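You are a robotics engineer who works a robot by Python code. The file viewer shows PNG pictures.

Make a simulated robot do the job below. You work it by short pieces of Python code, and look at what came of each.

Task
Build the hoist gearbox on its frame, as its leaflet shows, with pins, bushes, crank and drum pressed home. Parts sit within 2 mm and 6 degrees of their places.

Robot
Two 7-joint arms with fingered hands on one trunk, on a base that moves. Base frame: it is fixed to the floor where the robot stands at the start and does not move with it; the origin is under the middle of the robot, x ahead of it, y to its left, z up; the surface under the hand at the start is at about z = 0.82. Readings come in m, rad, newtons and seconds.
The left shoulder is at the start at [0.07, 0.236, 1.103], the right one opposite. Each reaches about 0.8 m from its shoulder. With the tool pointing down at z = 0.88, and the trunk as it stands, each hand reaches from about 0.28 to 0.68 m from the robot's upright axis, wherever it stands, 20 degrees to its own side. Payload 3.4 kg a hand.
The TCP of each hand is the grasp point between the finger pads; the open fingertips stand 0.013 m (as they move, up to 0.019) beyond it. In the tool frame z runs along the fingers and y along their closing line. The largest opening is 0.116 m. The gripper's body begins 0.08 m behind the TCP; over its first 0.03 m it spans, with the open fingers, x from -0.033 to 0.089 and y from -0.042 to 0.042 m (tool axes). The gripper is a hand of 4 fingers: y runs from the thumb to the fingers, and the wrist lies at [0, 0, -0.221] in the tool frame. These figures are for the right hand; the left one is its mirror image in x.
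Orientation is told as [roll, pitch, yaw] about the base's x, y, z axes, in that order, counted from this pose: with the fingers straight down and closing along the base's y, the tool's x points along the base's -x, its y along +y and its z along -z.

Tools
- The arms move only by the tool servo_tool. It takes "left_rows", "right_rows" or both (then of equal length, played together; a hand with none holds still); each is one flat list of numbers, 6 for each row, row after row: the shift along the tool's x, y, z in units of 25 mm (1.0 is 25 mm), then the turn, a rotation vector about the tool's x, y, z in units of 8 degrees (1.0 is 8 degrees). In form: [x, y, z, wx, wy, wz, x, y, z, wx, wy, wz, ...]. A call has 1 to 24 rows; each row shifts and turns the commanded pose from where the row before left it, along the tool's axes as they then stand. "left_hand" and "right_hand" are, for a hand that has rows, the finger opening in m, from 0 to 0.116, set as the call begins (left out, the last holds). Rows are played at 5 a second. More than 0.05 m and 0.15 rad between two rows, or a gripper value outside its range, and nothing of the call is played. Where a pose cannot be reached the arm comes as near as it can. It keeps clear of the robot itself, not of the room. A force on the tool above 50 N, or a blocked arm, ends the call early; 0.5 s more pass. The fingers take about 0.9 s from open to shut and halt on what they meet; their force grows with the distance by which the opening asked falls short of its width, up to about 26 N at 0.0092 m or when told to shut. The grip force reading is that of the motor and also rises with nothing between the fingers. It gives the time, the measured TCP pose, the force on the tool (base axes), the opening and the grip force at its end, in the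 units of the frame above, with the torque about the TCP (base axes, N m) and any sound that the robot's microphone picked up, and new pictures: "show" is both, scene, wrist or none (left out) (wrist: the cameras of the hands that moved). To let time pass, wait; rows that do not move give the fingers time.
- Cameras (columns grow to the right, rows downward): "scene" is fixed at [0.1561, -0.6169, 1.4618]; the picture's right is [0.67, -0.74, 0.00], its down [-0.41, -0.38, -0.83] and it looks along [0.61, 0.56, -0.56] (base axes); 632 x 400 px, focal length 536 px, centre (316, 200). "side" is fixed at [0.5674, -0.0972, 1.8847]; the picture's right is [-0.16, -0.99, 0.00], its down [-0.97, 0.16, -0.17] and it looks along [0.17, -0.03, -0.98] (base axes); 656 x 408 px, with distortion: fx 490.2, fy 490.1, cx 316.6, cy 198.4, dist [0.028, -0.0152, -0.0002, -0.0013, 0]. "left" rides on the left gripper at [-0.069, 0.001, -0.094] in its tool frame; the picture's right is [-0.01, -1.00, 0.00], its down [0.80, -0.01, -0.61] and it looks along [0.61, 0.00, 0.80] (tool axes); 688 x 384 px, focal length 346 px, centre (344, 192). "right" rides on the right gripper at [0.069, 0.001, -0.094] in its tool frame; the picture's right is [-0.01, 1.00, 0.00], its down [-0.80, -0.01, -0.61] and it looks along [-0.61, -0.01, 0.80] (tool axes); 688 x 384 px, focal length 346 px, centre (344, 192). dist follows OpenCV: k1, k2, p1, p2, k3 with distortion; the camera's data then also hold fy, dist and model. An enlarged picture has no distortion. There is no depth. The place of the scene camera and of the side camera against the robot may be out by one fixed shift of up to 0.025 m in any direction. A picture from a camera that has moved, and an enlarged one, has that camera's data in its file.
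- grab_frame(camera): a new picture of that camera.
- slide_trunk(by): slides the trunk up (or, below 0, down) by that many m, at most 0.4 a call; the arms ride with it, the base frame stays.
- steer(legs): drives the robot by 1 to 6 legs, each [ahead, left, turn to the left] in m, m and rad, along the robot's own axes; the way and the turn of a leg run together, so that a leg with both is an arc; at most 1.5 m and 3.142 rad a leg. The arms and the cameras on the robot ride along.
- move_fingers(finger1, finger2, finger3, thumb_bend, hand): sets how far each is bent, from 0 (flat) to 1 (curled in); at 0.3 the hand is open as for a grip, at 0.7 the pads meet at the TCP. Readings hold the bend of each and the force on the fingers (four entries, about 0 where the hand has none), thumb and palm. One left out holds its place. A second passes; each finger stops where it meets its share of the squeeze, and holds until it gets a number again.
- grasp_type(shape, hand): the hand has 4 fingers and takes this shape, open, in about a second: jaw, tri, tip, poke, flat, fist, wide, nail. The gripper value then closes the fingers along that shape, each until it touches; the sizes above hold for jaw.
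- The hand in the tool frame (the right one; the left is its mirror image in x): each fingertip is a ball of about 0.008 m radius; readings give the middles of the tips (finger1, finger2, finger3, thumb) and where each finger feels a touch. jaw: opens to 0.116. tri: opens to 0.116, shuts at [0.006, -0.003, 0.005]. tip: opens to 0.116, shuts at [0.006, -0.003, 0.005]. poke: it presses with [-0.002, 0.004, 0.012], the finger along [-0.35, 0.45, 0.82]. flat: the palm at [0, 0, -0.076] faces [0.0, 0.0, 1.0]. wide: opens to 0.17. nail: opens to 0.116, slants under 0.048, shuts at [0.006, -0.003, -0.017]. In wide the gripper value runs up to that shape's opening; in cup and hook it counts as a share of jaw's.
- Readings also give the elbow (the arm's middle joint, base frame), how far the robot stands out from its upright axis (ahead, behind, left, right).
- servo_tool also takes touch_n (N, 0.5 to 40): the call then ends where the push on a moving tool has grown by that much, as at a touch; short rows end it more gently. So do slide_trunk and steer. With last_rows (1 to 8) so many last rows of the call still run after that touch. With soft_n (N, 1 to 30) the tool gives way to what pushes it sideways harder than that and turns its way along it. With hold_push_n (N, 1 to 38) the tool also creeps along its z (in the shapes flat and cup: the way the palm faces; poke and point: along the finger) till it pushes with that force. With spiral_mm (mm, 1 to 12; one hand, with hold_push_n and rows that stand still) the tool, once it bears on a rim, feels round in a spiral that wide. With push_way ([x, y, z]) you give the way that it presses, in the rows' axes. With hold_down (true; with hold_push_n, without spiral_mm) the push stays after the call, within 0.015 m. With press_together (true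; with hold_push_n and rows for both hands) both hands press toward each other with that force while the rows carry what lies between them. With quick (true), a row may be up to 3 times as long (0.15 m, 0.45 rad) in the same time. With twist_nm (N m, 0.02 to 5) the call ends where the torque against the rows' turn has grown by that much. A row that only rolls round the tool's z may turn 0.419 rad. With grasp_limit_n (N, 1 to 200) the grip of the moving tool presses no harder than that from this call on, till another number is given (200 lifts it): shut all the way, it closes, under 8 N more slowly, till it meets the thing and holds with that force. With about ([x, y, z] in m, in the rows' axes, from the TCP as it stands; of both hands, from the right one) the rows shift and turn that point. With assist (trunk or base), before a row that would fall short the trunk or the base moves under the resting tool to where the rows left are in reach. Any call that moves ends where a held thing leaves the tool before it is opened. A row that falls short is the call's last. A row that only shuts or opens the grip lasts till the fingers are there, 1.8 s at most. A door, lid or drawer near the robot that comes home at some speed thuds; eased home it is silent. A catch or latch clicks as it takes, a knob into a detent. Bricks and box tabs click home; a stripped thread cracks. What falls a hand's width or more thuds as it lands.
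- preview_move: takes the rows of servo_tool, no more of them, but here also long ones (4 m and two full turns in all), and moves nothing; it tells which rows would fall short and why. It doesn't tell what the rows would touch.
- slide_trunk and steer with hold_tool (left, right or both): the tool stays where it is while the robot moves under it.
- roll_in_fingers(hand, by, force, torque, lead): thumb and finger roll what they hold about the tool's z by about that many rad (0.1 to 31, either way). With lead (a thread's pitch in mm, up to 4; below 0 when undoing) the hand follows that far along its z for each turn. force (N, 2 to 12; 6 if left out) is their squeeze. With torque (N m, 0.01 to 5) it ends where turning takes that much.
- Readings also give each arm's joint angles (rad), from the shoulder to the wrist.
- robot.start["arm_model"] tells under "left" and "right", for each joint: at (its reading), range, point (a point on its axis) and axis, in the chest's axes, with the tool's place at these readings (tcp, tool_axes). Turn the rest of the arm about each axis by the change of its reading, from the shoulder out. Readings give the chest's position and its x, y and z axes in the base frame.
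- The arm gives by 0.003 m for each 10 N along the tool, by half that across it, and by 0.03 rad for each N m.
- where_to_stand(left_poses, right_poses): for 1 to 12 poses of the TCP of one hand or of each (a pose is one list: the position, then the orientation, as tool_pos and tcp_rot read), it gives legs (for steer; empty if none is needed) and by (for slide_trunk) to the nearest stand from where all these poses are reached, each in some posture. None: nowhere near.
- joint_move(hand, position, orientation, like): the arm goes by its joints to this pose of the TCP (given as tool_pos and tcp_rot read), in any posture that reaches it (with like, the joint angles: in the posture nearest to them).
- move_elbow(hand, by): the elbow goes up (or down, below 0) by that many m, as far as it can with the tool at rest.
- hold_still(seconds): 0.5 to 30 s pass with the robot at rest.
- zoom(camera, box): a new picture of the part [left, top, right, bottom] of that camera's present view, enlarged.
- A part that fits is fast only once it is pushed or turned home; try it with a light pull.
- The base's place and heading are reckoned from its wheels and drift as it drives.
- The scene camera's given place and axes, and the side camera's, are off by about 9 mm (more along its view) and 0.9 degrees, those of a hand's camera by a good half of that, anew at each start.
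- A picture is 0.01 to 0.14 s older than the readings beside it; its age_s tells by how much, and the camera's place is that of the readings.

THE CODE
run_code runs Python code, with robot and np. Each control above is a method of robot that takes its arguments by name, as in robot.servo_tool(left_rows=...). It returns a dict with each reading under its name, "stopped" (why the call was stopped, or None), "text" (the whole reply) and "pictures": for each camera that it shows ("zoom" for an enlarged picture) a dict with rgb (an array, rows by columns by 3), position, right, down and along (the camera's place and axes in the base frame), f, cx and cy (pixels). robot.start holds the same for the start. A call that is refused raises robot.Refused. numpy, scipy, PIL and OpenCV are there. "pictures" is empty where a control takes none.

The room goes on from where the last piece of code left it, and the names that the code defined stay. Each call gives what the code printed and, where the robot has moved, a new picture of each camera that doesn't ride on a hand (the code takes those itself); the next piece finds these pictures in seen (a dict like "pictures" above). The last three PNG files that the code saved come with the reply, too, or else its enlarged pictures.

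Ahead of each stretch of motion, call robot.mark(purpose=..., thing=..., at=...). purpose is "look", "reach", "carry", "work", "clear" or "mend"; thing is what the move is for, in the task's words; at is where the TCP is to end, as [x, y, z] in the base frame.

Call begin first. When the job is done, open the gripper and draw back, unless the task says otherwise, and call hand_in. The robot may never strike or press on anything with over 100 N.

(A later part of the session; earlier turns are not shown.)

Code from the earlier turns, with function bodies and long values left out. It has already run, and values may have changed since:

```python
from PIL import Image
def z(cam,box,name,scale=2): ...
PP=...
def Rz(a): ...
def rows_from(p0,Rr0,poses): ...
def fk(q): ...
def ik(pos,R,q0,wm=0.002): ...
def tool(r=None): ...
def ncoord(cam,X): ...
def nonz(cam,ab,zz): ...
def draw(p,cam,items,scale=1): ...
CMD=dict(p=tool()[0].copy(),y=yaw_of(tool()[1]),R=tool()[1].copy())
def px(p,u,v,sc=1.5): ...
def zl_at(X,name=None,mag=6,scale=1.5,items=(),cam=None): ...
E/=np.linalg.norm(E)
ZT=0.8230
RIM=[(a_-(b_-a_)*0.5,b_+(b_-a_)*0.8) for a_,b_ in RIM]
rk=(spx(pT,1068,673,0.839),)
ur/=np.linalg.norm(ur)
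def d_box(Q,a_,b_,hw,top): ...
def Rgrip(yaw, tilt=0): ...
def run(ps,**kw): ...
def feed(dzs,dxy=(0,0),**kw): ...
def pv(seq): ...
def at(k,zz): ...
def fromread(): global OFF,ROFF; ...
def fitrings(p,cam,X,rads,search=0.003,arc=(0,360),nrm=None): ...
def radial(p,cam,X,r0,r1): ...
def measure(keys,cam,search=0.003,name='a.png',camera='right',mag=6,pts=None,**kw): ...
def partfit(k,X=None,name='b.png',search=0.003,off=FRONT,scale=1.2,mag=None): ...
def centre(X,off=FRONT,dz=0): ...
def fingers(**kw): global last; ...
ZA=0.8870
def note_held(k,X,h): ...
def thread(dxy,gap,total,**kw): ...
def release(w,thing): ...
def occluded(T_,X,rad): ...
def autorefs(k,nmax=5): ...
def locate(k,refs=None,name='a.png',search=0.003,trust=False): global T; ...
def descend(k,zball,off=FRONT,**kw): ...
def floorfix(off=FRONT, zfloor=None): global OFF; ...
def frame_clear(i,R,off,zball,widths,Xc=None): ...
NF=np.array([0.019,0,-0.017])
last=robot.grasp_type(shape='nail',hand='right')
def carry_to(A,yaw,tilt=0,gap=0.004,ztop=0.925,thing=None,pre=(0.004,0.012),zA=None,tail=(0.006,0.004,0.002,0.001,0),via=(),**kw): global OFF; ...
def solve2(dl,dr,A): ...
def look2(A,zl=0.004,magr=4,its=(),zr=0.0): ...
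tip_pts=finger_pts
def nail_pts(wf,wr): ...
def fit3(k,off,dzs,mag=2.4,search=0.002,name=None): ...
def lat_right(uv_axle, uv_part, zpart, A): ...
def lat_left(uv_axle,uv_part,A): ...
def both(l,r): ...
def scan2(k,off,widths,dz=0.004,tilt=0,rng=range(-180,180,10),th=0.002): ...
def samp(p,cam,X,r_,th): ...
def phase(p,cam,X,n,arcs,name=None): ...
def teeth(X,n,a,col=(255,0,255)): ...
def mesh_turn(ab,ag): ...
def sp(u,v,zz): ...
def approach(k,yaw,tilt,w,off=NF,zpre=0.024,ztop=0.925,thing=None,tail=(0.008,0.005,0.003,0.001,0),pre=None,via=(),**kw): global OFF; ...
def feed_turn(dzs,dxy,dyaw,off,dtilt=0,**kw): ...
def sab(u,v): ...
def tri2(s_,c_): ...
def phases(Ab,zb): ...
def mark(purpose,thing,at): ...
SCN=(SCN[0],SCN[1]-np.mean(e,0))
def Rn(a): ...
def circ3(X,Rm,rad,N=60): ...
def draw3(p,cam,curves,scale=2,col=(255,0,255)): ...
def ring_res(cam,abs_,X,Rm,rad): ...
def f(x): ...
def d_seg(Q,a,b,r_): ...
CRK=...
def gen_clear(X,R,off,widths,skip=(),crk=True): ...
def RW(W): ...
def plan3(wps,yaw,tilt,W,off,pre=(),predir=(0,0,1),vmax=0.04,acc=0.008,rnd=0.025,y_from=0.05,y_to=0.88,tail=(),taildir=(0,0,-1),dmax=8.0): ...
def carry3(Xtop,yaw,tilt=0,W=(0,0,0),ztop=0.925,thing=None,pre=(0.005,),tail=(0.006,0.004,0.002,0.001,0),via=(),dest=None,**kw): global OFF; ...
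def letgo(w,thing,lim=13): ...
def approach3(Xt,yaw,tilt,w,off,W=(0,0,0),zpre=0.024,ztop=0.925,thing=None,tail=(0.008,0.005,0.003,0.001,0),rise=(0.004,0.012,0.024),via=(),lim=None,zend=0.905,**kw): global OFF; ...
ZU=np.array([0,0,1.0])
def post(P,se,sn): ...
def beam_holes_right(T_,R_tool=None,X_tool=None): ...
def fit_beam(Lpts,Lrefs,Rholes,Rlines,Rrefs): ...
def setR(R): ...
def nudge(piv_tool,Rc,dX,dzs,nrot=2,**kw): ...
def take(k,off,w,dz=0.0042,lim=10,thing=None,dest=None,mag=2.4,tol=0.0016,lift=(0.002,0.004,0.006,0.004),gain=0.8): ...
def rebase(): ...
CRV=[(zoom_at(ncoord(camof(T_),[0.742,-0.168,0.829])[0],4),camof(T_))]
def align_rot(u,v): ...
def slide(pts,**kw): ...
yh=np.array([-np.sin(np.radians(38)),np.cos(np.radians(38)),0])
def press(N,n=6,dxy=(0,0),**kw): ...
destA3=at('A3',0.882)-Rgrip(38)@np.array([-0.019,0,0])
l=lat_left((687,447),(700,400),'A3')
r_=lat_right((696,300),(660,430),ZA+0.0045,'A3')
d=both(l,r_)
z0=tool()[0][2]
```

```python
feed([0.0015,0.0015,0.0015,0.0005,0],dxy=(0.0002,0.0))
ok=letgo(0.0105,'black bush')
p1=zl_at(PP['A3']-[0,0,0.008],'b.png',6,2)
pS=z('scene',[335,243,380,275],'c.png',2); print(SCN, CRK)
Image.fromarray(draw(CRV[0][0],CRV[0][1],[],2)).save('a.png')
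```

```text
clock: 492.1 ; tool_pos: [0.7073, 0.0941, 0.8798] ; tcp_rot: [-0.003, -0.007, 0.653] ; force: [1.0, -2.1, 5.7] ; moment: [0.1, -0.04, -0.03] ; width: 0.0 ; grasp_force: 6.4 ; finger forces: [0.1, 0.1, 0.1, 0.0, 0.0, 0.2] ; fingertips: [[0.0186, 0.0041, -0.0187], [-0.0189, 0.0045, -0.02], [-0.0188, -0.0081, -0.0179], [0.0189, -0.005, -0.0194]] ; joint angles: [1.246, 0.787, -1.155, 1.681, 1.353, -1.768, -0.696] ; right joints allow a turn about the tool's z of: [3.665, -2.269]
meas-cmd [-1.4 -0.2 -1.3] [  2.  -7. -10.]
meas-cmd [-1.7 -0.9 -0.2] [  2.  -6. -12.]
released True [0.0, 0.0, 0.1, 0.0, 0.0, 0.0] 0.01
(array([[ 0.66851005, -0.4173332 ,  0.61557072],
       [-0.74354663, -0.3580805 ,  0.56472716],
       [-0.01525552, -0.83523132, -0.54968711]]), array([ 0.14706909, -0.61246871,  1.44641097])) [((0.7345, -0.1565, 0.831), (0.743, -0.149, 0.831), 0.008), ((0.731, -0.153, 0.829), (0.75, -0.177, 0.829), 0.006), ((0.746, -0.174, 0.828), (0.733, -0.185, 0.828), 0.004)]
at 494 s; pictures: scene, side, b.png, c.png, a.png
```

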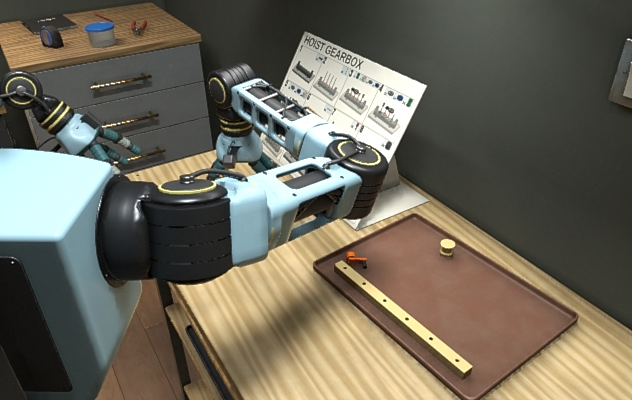

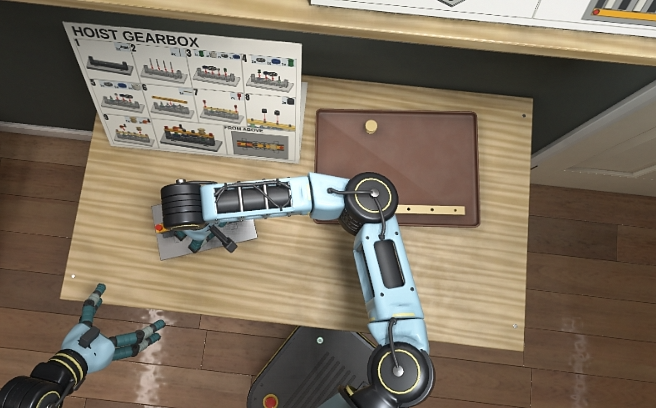

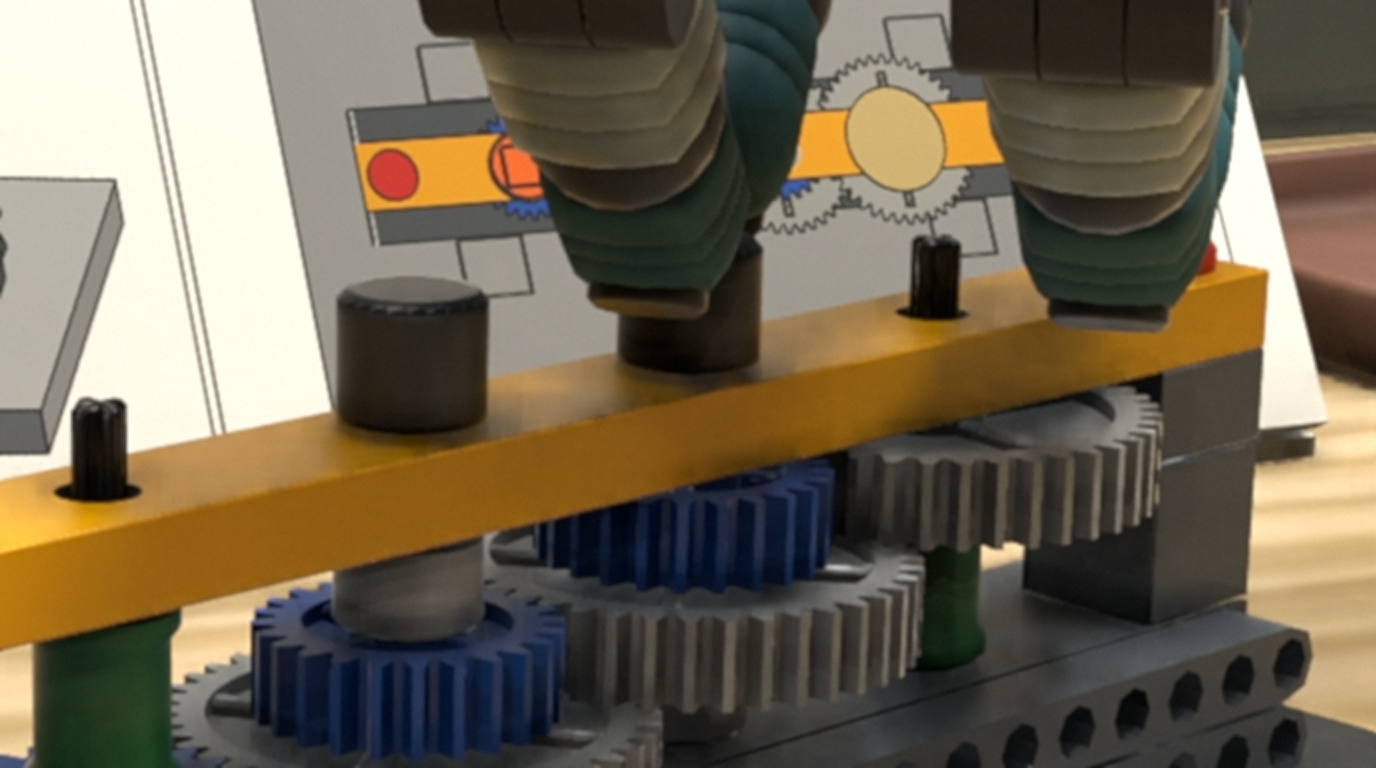

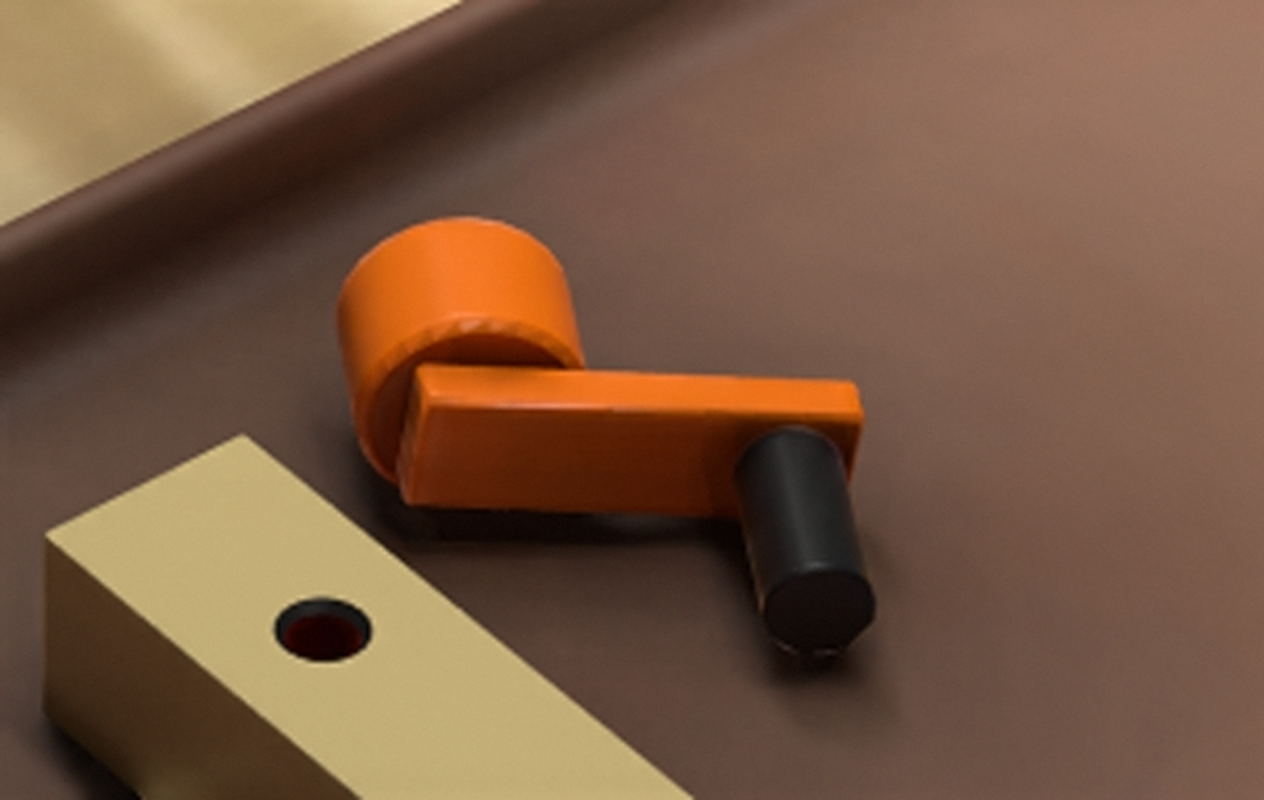

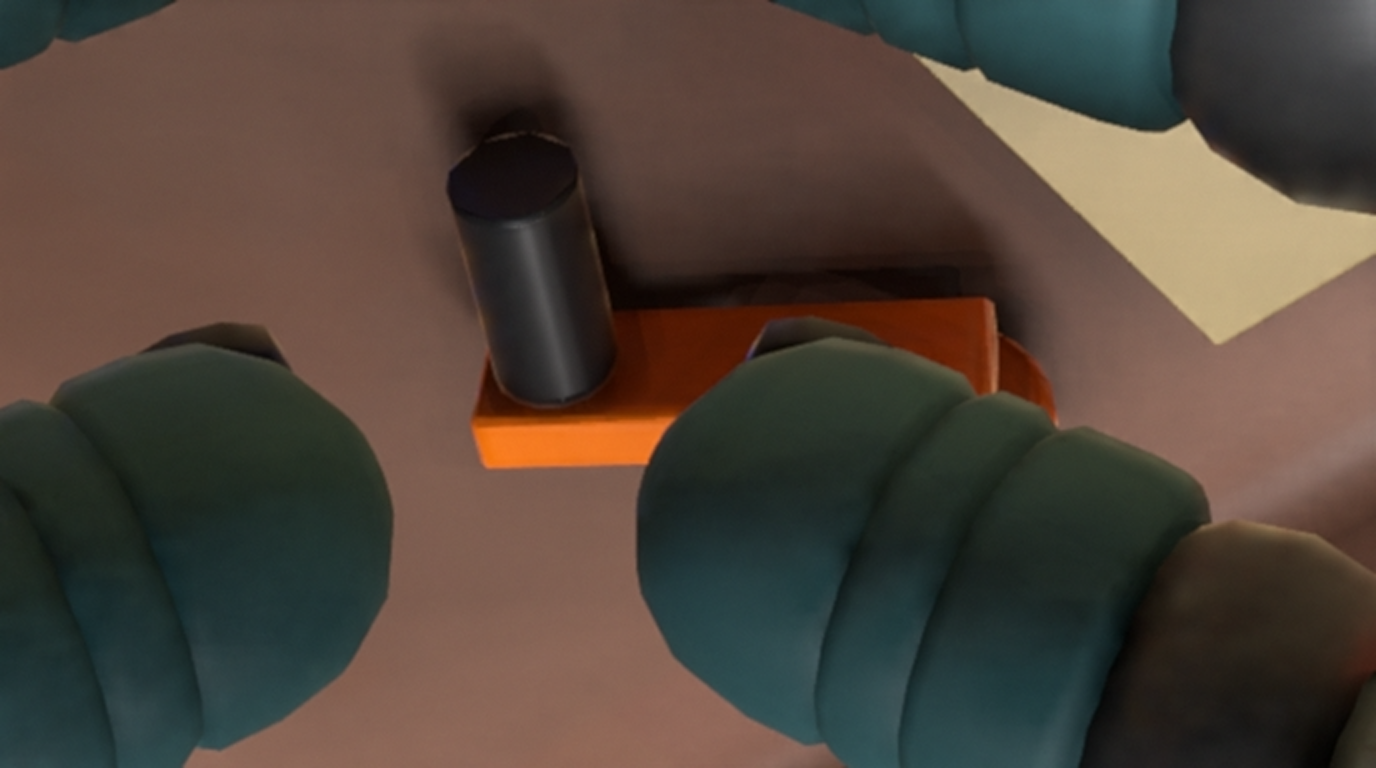

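```python
from scipy.optimize import least_squares as lsq
def crank_pts(d):
    x0,x1,hw,z0,z1,kx,kz=d
    return dict(ru0=[x0,hw,z0],ru1=[x0,hw,z1],fu0=[x1,hw,z0],fu1=[x1,hw,z1],rl1=[x0,-hw,z1],fl1=[x1,-hw,z1],rl0=[x0,-hw,z0],fl0=[x1,-hw,z0],kt=[kx,0,kz])
obsS={'ru0':(421,365),'ru1':(426,405),'fu0':(856,381),'fu1':(864,419),'rl1':(408,504),'kt':(818,611)}
obsR={'fu1':(472,420),'fu0':(484,467),'rl1':(992,298),'kt':(513,177)}
d0=np.array([-5,27,5,11.5,15.5,22,32.5])*1e-3
bb=np.array([0.643,-0.766,0]); aa=np.array([-0.766,-0.643,0]); Rc0=np.array([bb,np.cross(aa,bb),aa]).T
def unpack(v): return RW(v[:3])@Rc0, np.array([0.7434,-0.1483,0.831])+v[3:6]*1e-3, d0+v[6:13]*1e-3, v[13:16]*1e-3
def lowest(Rk,pk,d):
    th=np.linspace(0,2*np.pi,72); c=np.c_[np.cos(th),np.sin(th),0*th]
    f=lambda Q:(pk+np.array(Q)@Rk.T)[:,2].min()-ZT
    P=crank_pts(d)
    return dict(hub0=f(c*0.008+[0,0,0.0005]),hub1=f(c*0.008+[0,0,0.0108]),arm=f([P['fl0'],P['fl1']]),knob=f(c*0.0039+P['kt']))
def res(v):
    Rk,pk,d,sh=unpack(v); P=crank_pts(d); r=[]
    for k,uv in obsS.items(): r+=list((ncoord(SCN,pk+Rk@P[k]+sh)[0]-px(pS,*uv,2))*0.9/0.0002)
    for k,uv in obsR.items(): r+=list((ncoord(CRV[0][1],pk+Rk@P[k])[0]-px(CRV[0][0],*uv,2))*0.16/0.0002)
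    L=lowest(Rk,pk,d); r+=[min(L['hub0'],L['hub1'])/0.0003,min(L['arm'],L['knob'])/0.0003]
    return np.array(r+list(v[6:13]/np.array([1,1,0.5,0.3,0.5,1,1]))+list(v[13:16]/2.0))
s_=lsq(res,np.zeros(16)); CR,CP,CD,sh=unpack(s_.x); print(s_.fun.round(1)); print(CR.round(3),CP.round(4),(CD*1e3).round(2),(sh*1e3).round(2)); print({k:round(v*1e3,2) for k,v in lowest(CR,CP,CD).items()})
def crank_curves(Rk,pk,d):
    x0,x1,hw,z0,z1,kx,kz=d; out=[circ3(pk+Rk@[0,0,zz],Rk,0.008) for zz in (0,z0)]+[circ3(pk+Rk@[kx,0,zz],Rk,0.0039,30) for zz in (z1,kz)]
    t=np.linspace(0,1,14)[:,None]
    for zz in (z0,z1):
        cs=np.array([[x0,hw,zz],[x1,hw,zz],[x1,-hw,zz],[x0,-hw,zz],[x0,hw,zz]])
        for i in range(4): out.append(pk+(cs[i]+(cs[i+1]-cs[i])*t)@Rk.T)
    return out
Image.fromarray(draw3(pS,SCN,crank_curves(CR,CP+sh,CD),2,(0,255,255))).save('a.png'); Image.fromarray(draw3(CRV[0][0],CRV[0][1],crank_curves(CR,CP,CD),2,(0,255,255))).save('b.png')
```

```text
[-0.9  0.1  0.1 -0.7 -0.1  0.3  0.5  0.1 -0.2  0.1  0.5  0.   0.   0.2  0.4  0.1 -1.  -0.1  0.5 -0.2  0.2  0.   0.1 -0.  -0.8  0.   0.4 -0.2 -0.9  0.2 -0.1
 -0.3]
[[ 0.722  0.1   -0.684]
 [-0.679 -0.085 -0.729]
 [-0.131  0.992  0.006]] [ 0.741  -0.1486  0.8311] [-4.87 26.99  4.62 11.5  15.72 21.8  31.6 ] [ 0.47 -0.26 -0.66]
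{'hub0': np.float64(0.06), 'hub1': np.float64(0.12), 'arm': np.float64(0.01), 'knob': np.float64(1.5)}
at 494 s; pictures: a.png, b.png
```

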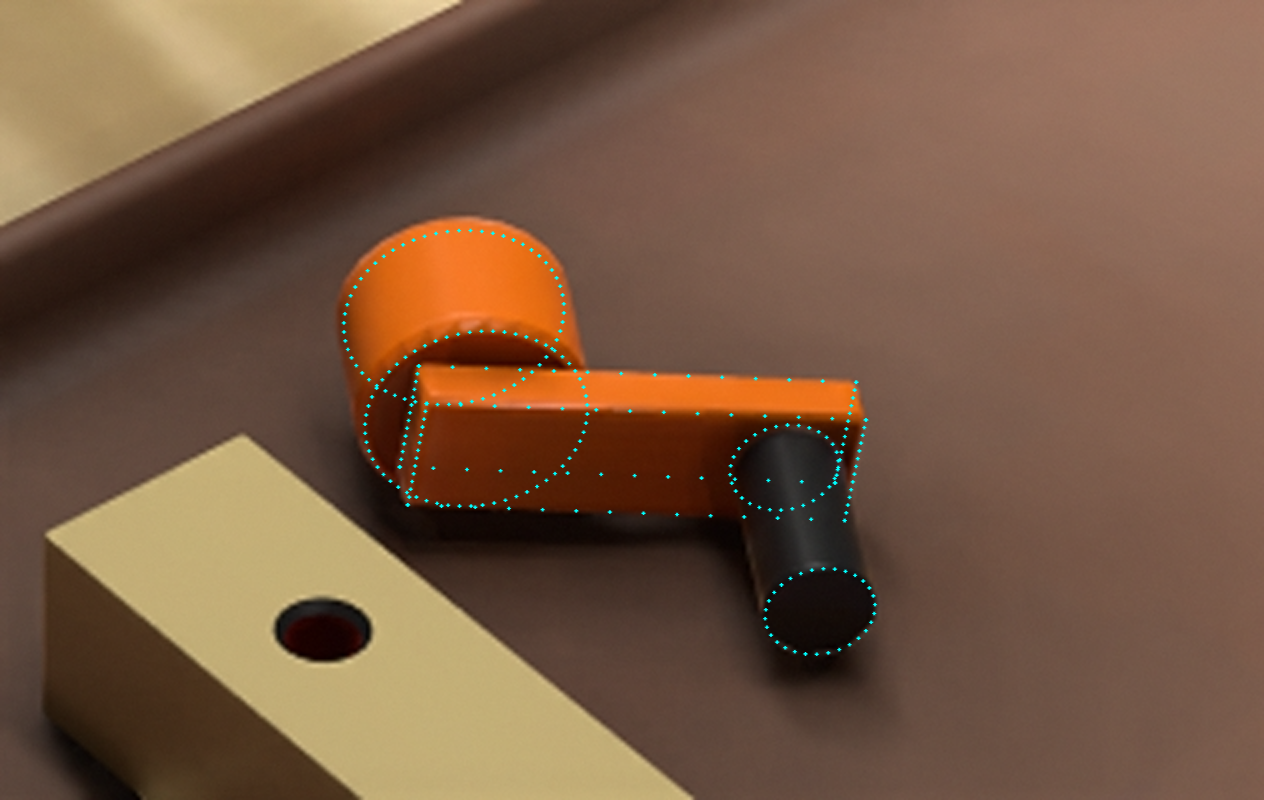

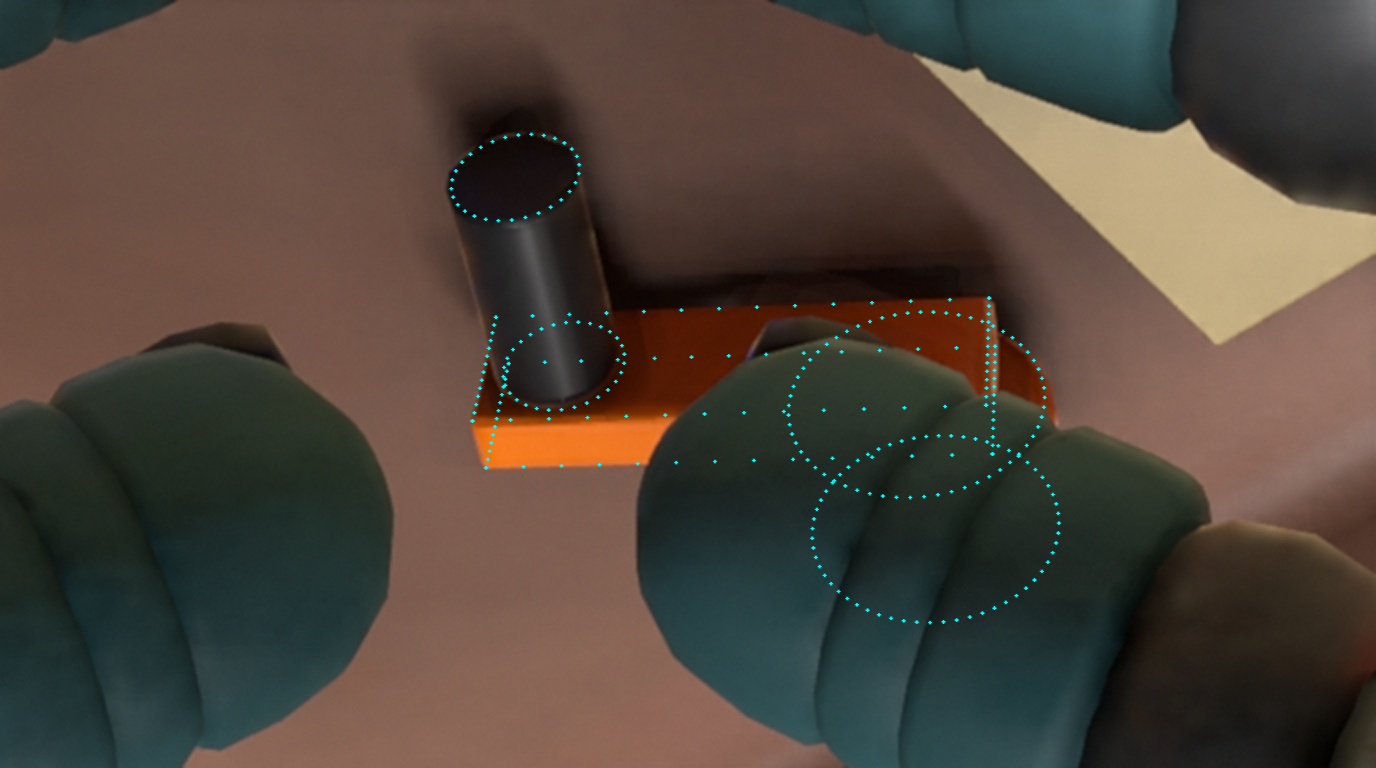

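```python
print('rack corner (hand cam)',nonz(CRV[0][1],px(CRV[0][0],1220,345,2),0.839), 'scene',nonz(SCN,px(pS,243,434,2),0.839)-sh,nonz(SCN,px(pS,47,535,2),0.839)-sh,'model',rk[0]+ur*0.29+0.009*np.array([ur[1],-ur[0],0]))
def crank_d(Q,Rk,pk,knob=False):
    q=(Q-pk)@Rk; rho=np.hypot(q[:,0],q[:,1]); m=np.maximum
    ds={'hub':np.hypot(m(rho-0.0085,0),m(m(-q[:,2],q[:,2]-0.0115),0)),
        'arm':np.sqrt(m(m(-0.005-q[:,0],q[:,0]-0.027),0)**2+m(np.abs(q[:,1])-0.0048,0)**2+m(m(0.0115-q[:,2],q[:,2]-0.0157),0)**2)}
    if knob: ds['knob']=np.hypot(m(np.hypot(q[:,0]-0.022,q[:,1])-0.0039,0),m(m(0.0157-q[:,2],q[:,2]-0.0317),0))
    return ds
def body_pts():
    Q=[[x,y,zz] for x in (-0.033,0.033) for y in (-0.042,0,0.042) for zz in (-0.08,-0.11)]+[[0.089,y,zz] for y in (-0.02,0.02) for zz in (-0.08,-0.11)]
    return np.array(Q),np.zeros(len(Q))
def hand_pts(shape,wf,wr):
    Q,rr=(nail_pts if shape=='nail' else tip_pts)(wf,wr); B_,rb=body_pts(); return np.vstack([Q,B_]),np.r_[rr,rb]
def pick_clear(shape,X,R,off,w,Rk,pk):
    Q,rr=hand_pts(shape,w,w); Q=X+(Q-off)@R.T
    ds={'floor':Q[:,2]-ZT,'rack':d_box(Q,rk[0],rk[0]+ur*0.29,0.009,0.839)}
    ds['rim']=np.min([np.minimum(d_box(Q,a_,b_,0.004,0.835),d_box(Q,a_,b_,0.008,0.825)) for a_,b_ in RIM],axis=0)
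    ds.update(crank_d(Q,Rk,pk))
    return {k:round(float((v-rr).min()*1e3),1) for k,v in ds.items()}
yawK=np.degrees(np.arctan2(-CR[1,2],-CR[0,2])); print('yaw',yawK)
for shape,off in (('tip',np.array([0.019,0,0.005])),('nail',NF)):
  for s in (0.026,0.028):
    for al in (0,15,25,30,35,40,45,50,55,60):
        X=CP+CR@[0.0218,0,s]; X[2]=ZT+0.0092
        print(shape,s,al,pick_clear(shape,X,Rgrip(yawK,al),off,0.013,CR,CP))
```

```text
rack corner (hand cam) [ 0.7136762  -0.15143581  0.839     ] scene [ 0.7129337  -0.15195929  0.83966054] [ 0.69558056 -0.14862066  0.83966054] model [ 0.71340397 -0.15285101  0.839     ]
yaw 46.819652460362626
tip 0.026 0 {'floor': 0.2, 'rack': 3.8, 'rim': 2.9, 'hub': 3.7, 'arm': 2.1}
tip 0.026 15 {'floor': 0.4, 'rack': 2.0, 'rim': 7.6, 'hub': 3.4, 'arm': 2.1}
tip 0.026 25 {'floor': 0.7, 'rack': 0.6, 'rim': 11.4, 'hub': 4.9, 'arm': 2.1}
tip 0.026 30 {'floor': 0.9, 'rack': -0.2, 'rim': 14.1, 'hub': 6.3, 'arm': 2.1}
tip 0.026 35 {'floor': 1.0, 'rack': -1.0, 'rim': 17.1, 'hub': 6.3, 'arm': 2.1}
tip 0.026 40 {'floor': 1.0, 'rack': -1.9, 'rim': 17.3, 'hub': 6.3, 'arm': 2.1}
tip 0.026 45 {'floor': 1.0, 'rack': -2.8, 'rim': 7.8, 'hub': 6.3, 'arm': 2.1}
tip 0.026 50 {'floor': 1.0, 'rack': -3.6, 'rim': 0.0, 'hub': 6.3, 'arm': 2.1}
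tip 0.026 55 {'floor': 0.6, 'rack': -4.4, 'rim': 0.0, 'hub': 6.3, 'arm': 2.1}
tip 0.026 60 {'floor': -8.9, 'rack': -5.3, 'rim': 0.0, 'hub': 6.2, 'arm': 2.0}
tip 0.028 0 {'floor': 0.2, 'rack': 3.0, 'rim': 4.5, 'hub': 1.7, 'arm': 4.1}
tip 0.028 15 {'floor': 0.4, 'rack': 1.3, 'rim': 9.1, 'hub': 1.6, 'arm': 4.1}
tip 0.028 25 {'floor': 0.7, 'rack': -0.2, 'rim': 12.8, 'hub': 3.8, 'arm': 4.1}
tip 0.028 30 {'floor': 0.9, 'rack': -1.0, 'rim': 15.4, 'hub': 5.6, 'arm': 4.1}
tip 0.028 35 {'floor': 1.0, 'rack': -1.8, 'rim': 18.3, 'hub': 7.6, 'arm': 4.1}
tip 0.028 40 {'floor': 1.0, 'rack': -2.7, 'rim': 17.3, 'hub': 8.3, 'arm': 4.1}
tip 0.028 45 {'floor': 1.0, 'rack': -3.6, 'rim': 7.8, 'hub': 8.3, 'arm': 4.1}
tip 0.028 50 {'floor': 1.0, 'rack': -4.5, 'rim': 0.0, 'hub': 8.3, 'arm': 4.1}
tip 0.028 55 {'floor': 0.6, 'rack': -5.4, 'rim': 0.0, 'hub': 8.3, 'arm': 4.1}
tip 0.028 60 {'floor': -8.9, 'rack': -6.0, 'rim': 0.0, 'hub': 8.2, 'arm': 4.0}
nail 0.026 0 {'floor': 0.3, 'rack': -1.3, 'rim': 1.1, 'hub': 3.5, 'arm': 1.9}
nail 0.026 15 {'floor': -0.6, 'rack': -2.7, 'rim': 7.4, 'hub': 3.2, 'arm': 1.9}
nail 0.026 25 {'floor': -0.8, 'rack': -3.8, 'rim': 12.4, 'hub': 4.7, 'arm': 1.9}
nail 0.026 30 {'floor': -0.9, 'rack': -4.4, 'rim': 12.1, 'hub': 6.1, 'arm': 1.6}
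nail 0.026 35 {'floor': -0.8, 'rack': -5.1, 'rim': 9.3, 'hub': 5.6, 'arm': 1.2}
nail 0.026 40 {'floor': -0.7, 'rack': -5.8, 'rim': 3.2, 'hub': 5.3, 'arm': 0.9}
nail 0.026 45 {'floor': -0.5, 'rack': -6.5, 'rim': 2.3, 'hub': 5.0, 'arm': 0.6}
nail 0.026 50 {'floor': -3.9, 'rack': -7.0, 'rim': 0.0, 'hub': 4.8, 'arm': 0.4}
nail 0.026 55 {'floor': -12.0, 'rack': -7.6, 'rim': 0.4, 'hub': 4.7, 'arm': 0.3}
nail 0.026 60 {'floor': -19.9, 'rack': -8.8, 'rim': 0.0, 'hub': 4.7, 'arm': 0.3}
nail 0.028 0 {'floor': 0.3, 'rack': -2.1, 'rim': 2.3, 'hub': 1.5, 'arm': 3.9}
nail 0.028 15 {'floor': -0.6, 'rack': -3.4, 'rim': 8.9, 'hub': 1.4, 'arm': 3.9}
nail 0.028 25 {'floor': -0.8, 'rack': -4.5, 'rim': 13.1, 'hub': 3.6, 'arm': 3.9}
nail 0.028 30 {'floor': -0.9, 'rack': -5.1, 'rim': 11.6, 'hub': 5.4, 'arm': 3.6}
nail 0.028 35 {'floor': -0.8, 'rack': -5.8, 'rim': 9.0, 'hub': 7.4, 'arm': 3.2}
nail 0.028 40 {'floor': -0.7, 'rack': -6.5, 'rim': 2.2, 'hub': 7.2, 'arm': 2.9}
nail 0.028 45 {'floor': -0.5, 'rack': -7.2, 'rim': 2.1, 'hub': 7.0, 'arm': 2.6}
nail 0.028 50 {'floor': -3.9, 'rack': -8.0, 'rim': 0.0, 'hub': 6.8, 'arm': 2.4}
nail 0.028 55 {'floor': -12.0, 'rack': -8.4, 'rim': 0.0, 'hub': 6.6, 'arm': 2.3}
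nail 0.028 60 {'floor': -19.9, 'rack': -8.8, 'rim': -0.0, 'hub': 6.6, 'arm': 2.3}
at 494 s; pictures: none, as the robot has not moved
```

```python
def d_box2(Q,a_,b_,hw,z0,z1):
    u=(b_-a_)[:2]; L=np.linalg.norm(u); u=u/L; q=Q[:,:2]-a_[:2]; s_=q@u; w=np.abs(q@[-u[1],u[0]]); m=np.maximum
    return np.sqrt(m(m(-s_,s_-L),0)**2+m(w-hw,0)**2+m(m(Q[:,2]-z1,z0-Q[:,2]),0)**2)
def d_cyl2(Q,c_,r_,z0,z1):
    m=np.maximum; return np.hypot(m(np.linalg.norm(Q[:,:2]-c_[:2],axis=1)-r_,0),m(m(Q[:,2]-z1,z0-Q[:,2]),0))
E3=np.array([E[0],E[1],0])
def frame_d(Q):
    P1,P2=PP['P1'],PP['P2']
    return {'beam':d_box2(Q,P1+E3*0.008,P2-E3*0.008,0.008,0.872,0.8808),'post':d_box2(Q,P1+E3*0.008,P1-E3*0.014,0.008,0.83,0.872),
      'base':d_box2(Q,P1+E3*0.012,P2-E3*0.012,0.018,0.82,0.841),'pin':d_cyl2(Q,P1,0.006,0.88,0.892),'bush':np.minimum(d_cyl2(Q,PP['A2'],0.0062,0.88,0.893),d_cyl2(Q,PP['A3'],0.0062,0.88,0.893)),
      'gears':np.min([d_cyl2(Q,PP['A1'],0.013,0.84,0.849),d_cyl2(Q,PP['A1'],0.006,0.84,0.872),d_cyl2(Q,PP['A2'],0.021,0.84,0.849),d_cyl2(Q,PP['A2'],0.013,0.84,0.859),d_cyl2(Q,PP['A3'],0.021,0.85,0.86)],axis=0),'table':Q[:,2]-0.825}
TF=np.array([0.019,0,0.005])
def pick_pose(al,roll,s=0.027,dyaw=0,h=0.0092):
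    X=CP+CR@[0.0218,0,s]; R=RW(CR[:,2]*np.radians(roll))@Rgrip(yawK+dyaw,al)
    X[2]=ZT+h+abs(R[2,1])*0.0135
    # keep the pinch centre on the hand's mid-plane through the knob axis
    K_=CP+CR@[0.0218,0,s]; X=X-R[:,1]*((X-K_)@R[:,1]); return X,R
def place_pose(X,R,bh,zb):
    Rk=Rz(np.radians(bh)) if False else RW([0,0,np.radians(bh)]); pk=at('A1',zb)
    return pk+Rk@CR.T@(X-CP), Rk@CR.T@R
for al,roll in [(30,0),(30,-4),(30,4),(35,-4),(35,4),(35,7.5),(35,-7.5),(40,7.5),(40,-7.5)]:
    X,R=pick_pose(al,roll); print(al,roll,'y-axis z %.2f'%R[2,1],'above axis %.1f'%(((X-CP)@CR[:,1]+0)*1e3),pick_clear('tip',X,R,TF,0.012,CR,CP))
for al in (30,35,40):
  X,R=pick_pose(al,-4); 
  if R[2,1]<0: X,R=pick_pose(al,4)
  for bh in (80,93,105,120,135,150):
    X2_,R2=place_pose(X,R,bh,0.882); out={}
    for wf,wr in ((0.006,-0.003),(0.016,0.016)):
        Q,rr=hand_pts('tip',wf,wr); Q=X2_+(Q-TF)@R2.T
        for k,v in frame_d(Q).items(): out[k]=min(out.get(k,1),(v-rr).min())
    print(al,bh,{k:round(v*1e3,1) for k,v in out.items() if v<0.012})
```

```text
30 0 y-axis z 0.00 above axis 3.8 {'floor': 0.9, 'rack': -0.3, 'rim': 15.0, 'hub': 6.1, 'arm': 3.1}
30 -4 y-axis z 0.07 above axis 4.8 {'floor': 0.6, 'rack': 2.3, 'rim': 16.9, 'hub': 7.3, 'arm': 3.1}
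30 4 y-axis z -0.07 above axis 4.7 {'floor': 0.6, 'rack': -1.6, 'rim': 14.2, 'hub': 5.5, 'arm': 3.1}
35 -4 y-axis z 0.07 above axis 4.8 {'floor': 0.8, 'rack': 1.4, 'rim': 19.9, 'hub': 7.3, 'arm': 3.1}
35 4 y-axis z -0.07 above axis 4.7 {'floor': 0.8, 'rack': -2.4, 'rim': 17.1, 'hub': 7.3, 'arm': 3.1}
35 7.5 y-axis z -0.13 above axis 5.4 {'floor': 0.6, 'rack': -3.5, 'rim': 16.3, 'hub': 6.8, 'arm': 3.1}
35 -7.5 y-axis z 0.13 above axis 5.5 {'floor': 0.6, 'rack': 3.8, 'rim': 21.7, 'hub': 7.4, 'arm': 3.2}
40 7.5 y-axis z -0.13 above axis 5.4 {'floor': 0.8, 'rack': -4.3, 'rim': 16.2, 'hub': 7.3, 'arm': 3.1}
40 -7.5 y-axis z 0.13 above axis 5.5 {'floor': 0.8, 'rack': 2.8, 'rim': 21.4, 'hub': 7.4, 'arm': 3.2}
30 80 {'beam': np.float64(0.0), 'post': np.float64(1.0), 'pin': np.float64(4.1), 'gears': np.float64(8.6)}
30 93 {'beam': np.float64(6.5), 'post': np.float64(8.4), 'pin': np.float64(8.8), 'gears': np.float64(8.6)}
30 105 {'beam': np.float64(6.4), 'pin': np.float64(9.9), 'gears': np.float64(8.6)}
30 120 {'beam': np.float64(5.2), 'gears': np.float64(8.6)}
30 135 {'beam': np.float64(2.8), 'bush': np.float64(6.7), 'gears': np.float64(8.6)}
30 150 {'beam': np.float64(-2.5), 'bush': np.float64(-7.1), 'gears': np.float64(8.6)}
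35 80 {'beam': np.float64(2.8), 'post': np.float64(4.1), 'pin': np.float64(6.4), 'gears': np.float64(11.8)}
35 93 {'beam': np.float64(9.5), 'post': np.float64(11.6), 'pin': np.float64(8.8), 'gears': np.float64(11.8)}
35 105 {'beam': np.float64(9.3), 'pin': np.float64(9.9), 'gears': np.float64(11.8)}
35 120 {'beam': np.float64(7.8), 'gears': np.float64(11.8)}
35 135 {'beam': np.float64(4.9), 'bush': np.float64(8.1), 'gears': np.float64(11.8)}
35 150 {'beam': np.float64(-0.3), 'bush': np.float64(-2.7), 'gears': np.float64(11.8)}
40 80 {'beam': np.float64(5.4), 'post': np.float64(7.3), 'pin': np.float64(8.8)}
40 93 {'pin': np.float64(8.8)}
40 105 {'pin': np.float64(9.9)}
40 120 {'beam': np.float64(10.3)}
40 135 {'beam': np.float64(6.9), 'bush': np.float64(9.4)}
40 150 {'beam': np.float64(1.5), 'bush': np.float64(1.0)}
at 494 s; pictures: none, as the robot has not moved
```

```python
def decomp(R,yref):
    n=-R[:,2]; ax=np.cross(ZU,n); W=ax/(np.linalg.norm(ax)+1e-12)*np.arccos(np.clip(n[2],-1,1)); M=RW(W).T@R@Rgrip(0,0).T
    y=np.degrees(np.arctan2(M[1,0],M[0,0])); y+=360*np.round((yref-y)/360); return y,W
XK,RK=pick_pose(32,-3,s=0.027,h=0.0087); print(pick_clear('tip',XK,RK,TF,0.012,CR,CP),XK)
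yK,WK=decomp(RK,47); print(yK,np.degrees(WK))
Cp=np.array(last['chest position']); Ca=np.array(last['chest axes']).T
for bh in (115,125,132):
    XP,RP=place_pose(XK,RK,bh,0.882); yP,WP=decomp(RP,-140); print(bh,yP,np.degrees(WP),XP)
    seq=[(CMD['p']+[0,0,0.035],CMD['R'])]+[(XK+[0,0,0.05]-RK@TF,RK),(XK-RK@TF,RK)]
    for k in np.linspace(0,1,7):
        R=RW(WK+(WP-WK)*k)@Rgrip(yK+(yP-yK)*k,0); seq.append((XK+[0,0,0.07]-R@TF,R))
    seq+=[((XK+XP)/2+[0,0,0.08]-RP@TF,RP),(XP+[0,0,0.04]-RP@TF,RP),(XP-RP@TF,RP)]
    print(robot.preview_move(right_rows=rows_from(CMD['p'],CMD['R'],seq))['text'][:600])
    q=np.array(last['right_joint angles'])
    for p_,R in seq:
        q,e=ik(Ca.T@(p_-Cp),Ca.T@R,q)
        if bh==125: print(q.round(2),'%.4f'%e,(Cp+Ca@fk(q)[2]).round(3))
```

```text
{'floor': 0.3, 'rack': 0.9, 'rim': 17.2, 'hub': 7.3, 'arm': 3.1} [ 0.73837572 -0.18319963  0.83239554]
45.93981389863069 [ 25.1720803  -19.95944035   0.        ]
115 -150.47682492398212 [ 28.39707216 -50.14431994   0.        ] [0.70697905 0.18686028 0.90903156]
right hand would fall short: row 9, 10, 11, 12, 13 (row 9: joint 4 at its end (1 is at the shoulder); short by 0.013 m and 0.541 rad; another posture of the arm reaches the last pose; with assist the robot looks for a place from which the rows are in reach)
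right fingertips at the last pose, as now bent (base frame): [[0.695, 0.166, 0.918], [0.678, 0.156, 0.885], [0.665, 0.179, 0.886], [0.683, 0.189, 0.917]]
125 -140.4768249239821 [ 36.6731266  -44.45141521   0.        ] [0.7040857  0.184381   0.90903156]
right hand would fall short: row 11, 12, 13 (row 11: joint 4 at its end (1 is at the shoulder); short by 0.19 m and 0.0 rad; another posture of the arm reaches the last pose; with assist the robot looks for a place from which the rows are in reach)
right fingertips at the last pose, as now bent (base frame): [[0.696, 0.162, 0.917], [0.681, 0.149, 0.885], [0.664, 0.17, 0.885], [0.68, 0.183, 0.917]]
[ 1.8   0.81 -1.77  1.65  1.72 -1.53 -0.71] 0.0000 [ 0.665 -0.207  1.147]
[ 1.32  2.17 -1.49  2.3   1.64 -0.83 -1.56] 0.0000 [ 0.454 -0.469  1.14 ]
[ 1.01  2.12 -1.46  2.27  1.58 -0.54 -1.52] 0.0000 [ 0.479 -0.456  1.171]
[ 1.43  2.18 -1.49  2.3   1.65 -0.94 -1.55] 0.0000 [ 0.45  -0.471  1.126]
[ 1.42  2.24 -1.52  2.32  1.64 -0.82 -1.06] 0.0000 [ 0.433 -0.474  1.13 ]
[ 1.35  2.32 -1.55  2.35  1.65 -0.66 -0.58] 0.0000 [ 0.414 -0.475  1.142]
[ 1.21  2.38 -1.56  2.38  1.67 -0.44 -0.11] 0.0000 [ 0.402 -0.47   1.169]
[ 1.03  2.42 -1.58  2.42  1.7  -0.17  0.38] 0.0001 [ 0.402 -0.46   1.201]
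[ 0.73  2.43 -1.54  2.46  1.76  0.18  0.89] 0.0001 [ 0.429 -0.436  1.246]
[ 0.59  2.4  -1.54  2.5   1.85  0.41  1.31] 0.0001 [ 0.451 -0.424  1.258]
[-0.26  2.57 -0.32  2.51  2.86  0.67  1.16] 0.0400 [ 0.559 -0.267  1.315]
[-0.69  2.57  0.16  2.29  2.86  0.79  1.19] 0.1055 [ 0.617 -0.203  1.265]
[-0.89  2.57  0.23  2.24  2.86  0.92  1.13] 0.0980 [ 0.638 -0.183  1.23 ]
132 -133.47682492398212 [ 41.81703546 -39.65075124   0.        ] [0.70233799 0.18236389 0.90903156]
right hand would fall short: row 11, 12, 13 (row 11: joint 4 at its end (1 is at the shoulder); short by 0.152 m and 0.0 rad; another posture of the arm reaches the last pose; with assist the robot looks for a place from which the rows are in reach)
right fingertips at the last pose, as now bent (base frame): [[0.697, 0.16, 0.918], [0.684, 0.145, 0.885], [0.664, 0.163, 0.885], [0.679, 0.178, 0.917]]
at 494 s; pictures: scene, side
```

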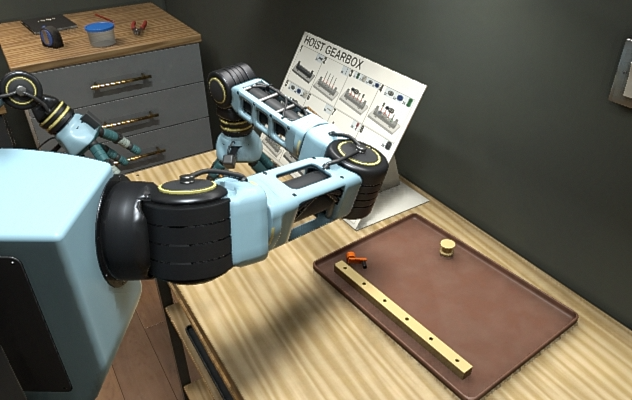

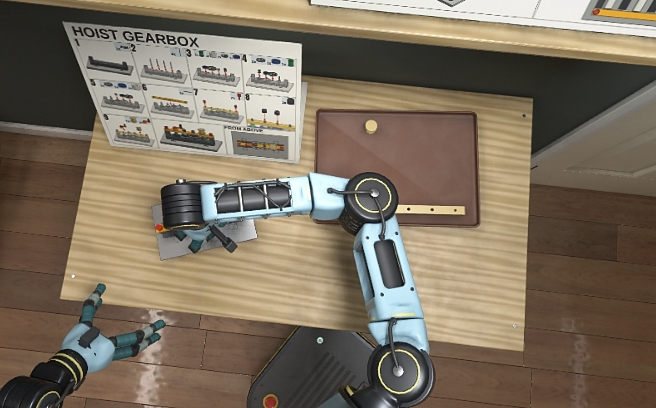

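```python
def test(seq,show=True):
    t=robot.preview_move(right_rows=rows_from(CMD['p'],CMD['R'],seq))['text'].split('\n')[0]; print(t[:300])
    q=np.array(last['right_joint angles'])
    for p_,R in seq:
        q,e=ik(Ca.T@(p_-Cp),Ca.T@R,q,wm=0.0005)
        if show: print(q.round(2),'%.4f'%e,(Cp+Ca@fk(q)[2]).round(3),(p_-R[:,2]*0.221).round(3))
for bh in (110,125):
    XP,RP=place_pose(XK,RK,bh,0.882); yP,WP=decomp(RP,-140)
    seq=[(CMD['p']+[0,0,0.035],CMD['R'])]+[(XK+[0,0,0.05]-RK@TF,RK),(XK-RK@TF,RK)]
    for k in np.linspace(0,1,4):
        R=RW(WK)@Rgrip(yK+(yP-yK)*k*0.7,0); seq.append((XK+[0,0,0.06]-R@TF,R))
    for k in np.linspace(0.15,1,7):
        R=RW(WK+(WP-WK)*k**1.5)@Rgrip(yK+(yP-yK)*(0.7+0.3*k),0); seq.append((XK+[0,0,0.06]+(XP+[0,0,0.045]-XK-[0,0,0.06])*np.array([k,k,min(1,2*k)])-R@TF,R))
    seq+=[(XP-RP@TF,RP)]
    test(seq,True)
```

```text
right hand would fall short: row 10, 11, 12 (row 10: joint 4 at its end (1 is at the shoulder); short by 0.056 m and 0.14 rad; another posture of the arm reaches the last pose; with assist the robot looks for a place from which the rows are in reach)
[ 1.8   0.81 -1.77  1.65  1.72 -1.53 -0.71] 0.0000 [ 0.665 -0.207  1.147] [0.709 0.094 1.137]
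[ 1.32  2.17 -1.49  2.3   1.64 -0.83 -1.56] 0.0000 [ 0.454 -0.469  1.14 ] [ 0.675 -0.266  1.084]
[ 1.01  2.12 -1.46  2.27  1.58 -0.54 -1.52] 0.0000 [ 0.479 -0.456  1.171] [ 0.675 -0.266  1.034]
[ 1.38  2.18 -1.49  2.3   1.65 -0.88 -1.56] 0.0000 [ 0.452 -0.47   1.133] [ 0.675 -0.266  1.094]
[ 1.37  2.19 -1.5   2.26  1.68 -0.87 -0.8 ] 0.0000 [ 0.448 -0.471  1.133] [ 0.682 -0.279  1.09 ]
[ 1.36  2.23 -1.53  2.27  1.7  -0.83 -0.04] 0.0000 [ 0.438 -0.472  1.137] [ 0.677 -0.291  1.082]
[ 1.32  2.28 -1.54  2.31  1.7  -0.79  0.77] 0.0000 [ 0.426 -0.473  1.145] [ 0.664 -0.294  1.075]
[ 1.32  2.16 -1.46  2.42  1.51 -0.83  1.25] 0.0000 [ 0.456 -0.468  1.14 ] [ 0.65  -0.237  1.091]
[ 1.26  2.   -1.32  2.5   1.31 -0.9   1.73] 0.0000 [ 0.499 -0.455  1.139] [ 0.632 -0.183  1.102]
[ 1.83  1.76 -1.78  2.51  1.1  -1.16  2.1 ] 0.0030 [ 0.556 -0.424  1.094] [ 0.612 -0.127  1.112]
[ 0.33  1.27 -0.27  2.5   0.82 -1.47  2.35] 0.0000 [ 0.603 -0.365  1.032] [ 0.59  -0.07   1.109]
[ 0.58  0.93 -0.58  2.42  0.49 -1.7   2.46] 0.0000 [ 0.619 -0.286  0.971] [ 0.568 -0.013  1.096]
[ 0.26  0.01 -0.34  2.29 -0.36 -1.72  1.86] 0.0000 [ 0.464 -0.135  0.848] [0.546 0.045 1.079]
[ 0.34 -0.02 -0.5   2.1  -0.52 -1.61  2.14] 0.0000 [ 0.468 -0.115  0.855] [0.526 0.104 1.059]
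[ 0.23  0.01 -0.51  2.06 -0.55 -1.49  2.21] 0.0000 [ 0.453 -0.139  0.844] [0.526 0.104 1.014]
right hand would fall short: row 10, 11 (row 10: joint 4 at its end (1 is at the shoulder); short by 0.009 m and 0.035 rad; another posture of the arm reaches the last pose; with assist the robot looks for a place from which the rows are in reach)
[ 1.8   0.81 -1.77  1.65  1.72 -1.53 -0.71] 0.0000 [ 0.665 -0.207  1.147] [0.709 0.094 1.137]
[ 1.32  2.17 -1.49  2.3   1.64 -0.83 -1.56] 0.0000 [ 0.454 -0.469  1.14 ] [ 0.675 -0.266  1.084]
[ 1.01  2.12 -1.46  2.27  1.58 -0.54 -1.52] 0.0000 [ 0.479 -0.456  1.171] [ 0.675 -0.266  1.034]
[ 1.38  2.18 -1.49  2.3   1.65 -0.88 -1.56] 0.0000 [ 0.452 -0.47   1.133] [ 0.675 -0.266  1.094]
[ 1.38  2.19 -1.5   2.27  1.68 -0.87 -0.86] 0.0000 [ 0.449 -0.471  1.133] [ 0.682 -0.278  1.09 ]
[ 1.36  2.22 -1.53  2.26  1.7  -0.84 -0.16] 0.0000 [ 0.439 -0.472  1.137] [ 0.678 -0.29   1.083]
[ 1.33  2.27 -1.54  2.3   1.7  -0.8   0.58] 0.0000 [ 0.428 -0.473  1.143] [ 0.667 -0.295  1.077]
[ 1.33  2.16 -1.46  2.4   1.54 -0.83  1.02] 0.0000 [ 0.456 -0.468  1.139] [ 0.654 -0.241  1.091]
[ 1.26  2.03 -1.33  2.47  1.38 -0.85  1.46] 0.0000 [ 0.493 -0.457  1.141] [ 0.639 -0.192  1.102]
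[ 1.19  1.84 -1.2   2.51  1.19 -0.94  1.87] 0.0000 [ 0.538 -0.435  1.133] [ 0.622 -0.143  1.11 ]
[ 1.09  1.6  -1.08  2.51  0.98 -1.09  2.23] 0.0000 [ 0.587 -0.398  1.11 ] [ 0.604 -0.094  1.107]
[ 0.39  1.04 -0.37  2.46  0.63 -1.47  2.23] 0.0000 [ 0.605 -0.326  0.979] [ 0.585 -0.044  1.093]
[ 0.32  0.47 -0.35  2.37  0.16 -1.64  2.03] 0.0000 [ 0.547 -0.224  0.877] [0.567 0.006 1.077]
[ 0.28  0.13 -0.4   2.23 -0.18 -1.52  1.98] 0.0000 [ 0.485 -0.156  0.85 ] [0.549 0.056 1.059]
[ 0.16  0.15 -0.4   2.19 -0.23 -1.37  2.01] 0.0000 [ 0.465 -0.18   0.84 ] [0.549 0.056 1.014]
at 494 s; pictures: scene, side
```

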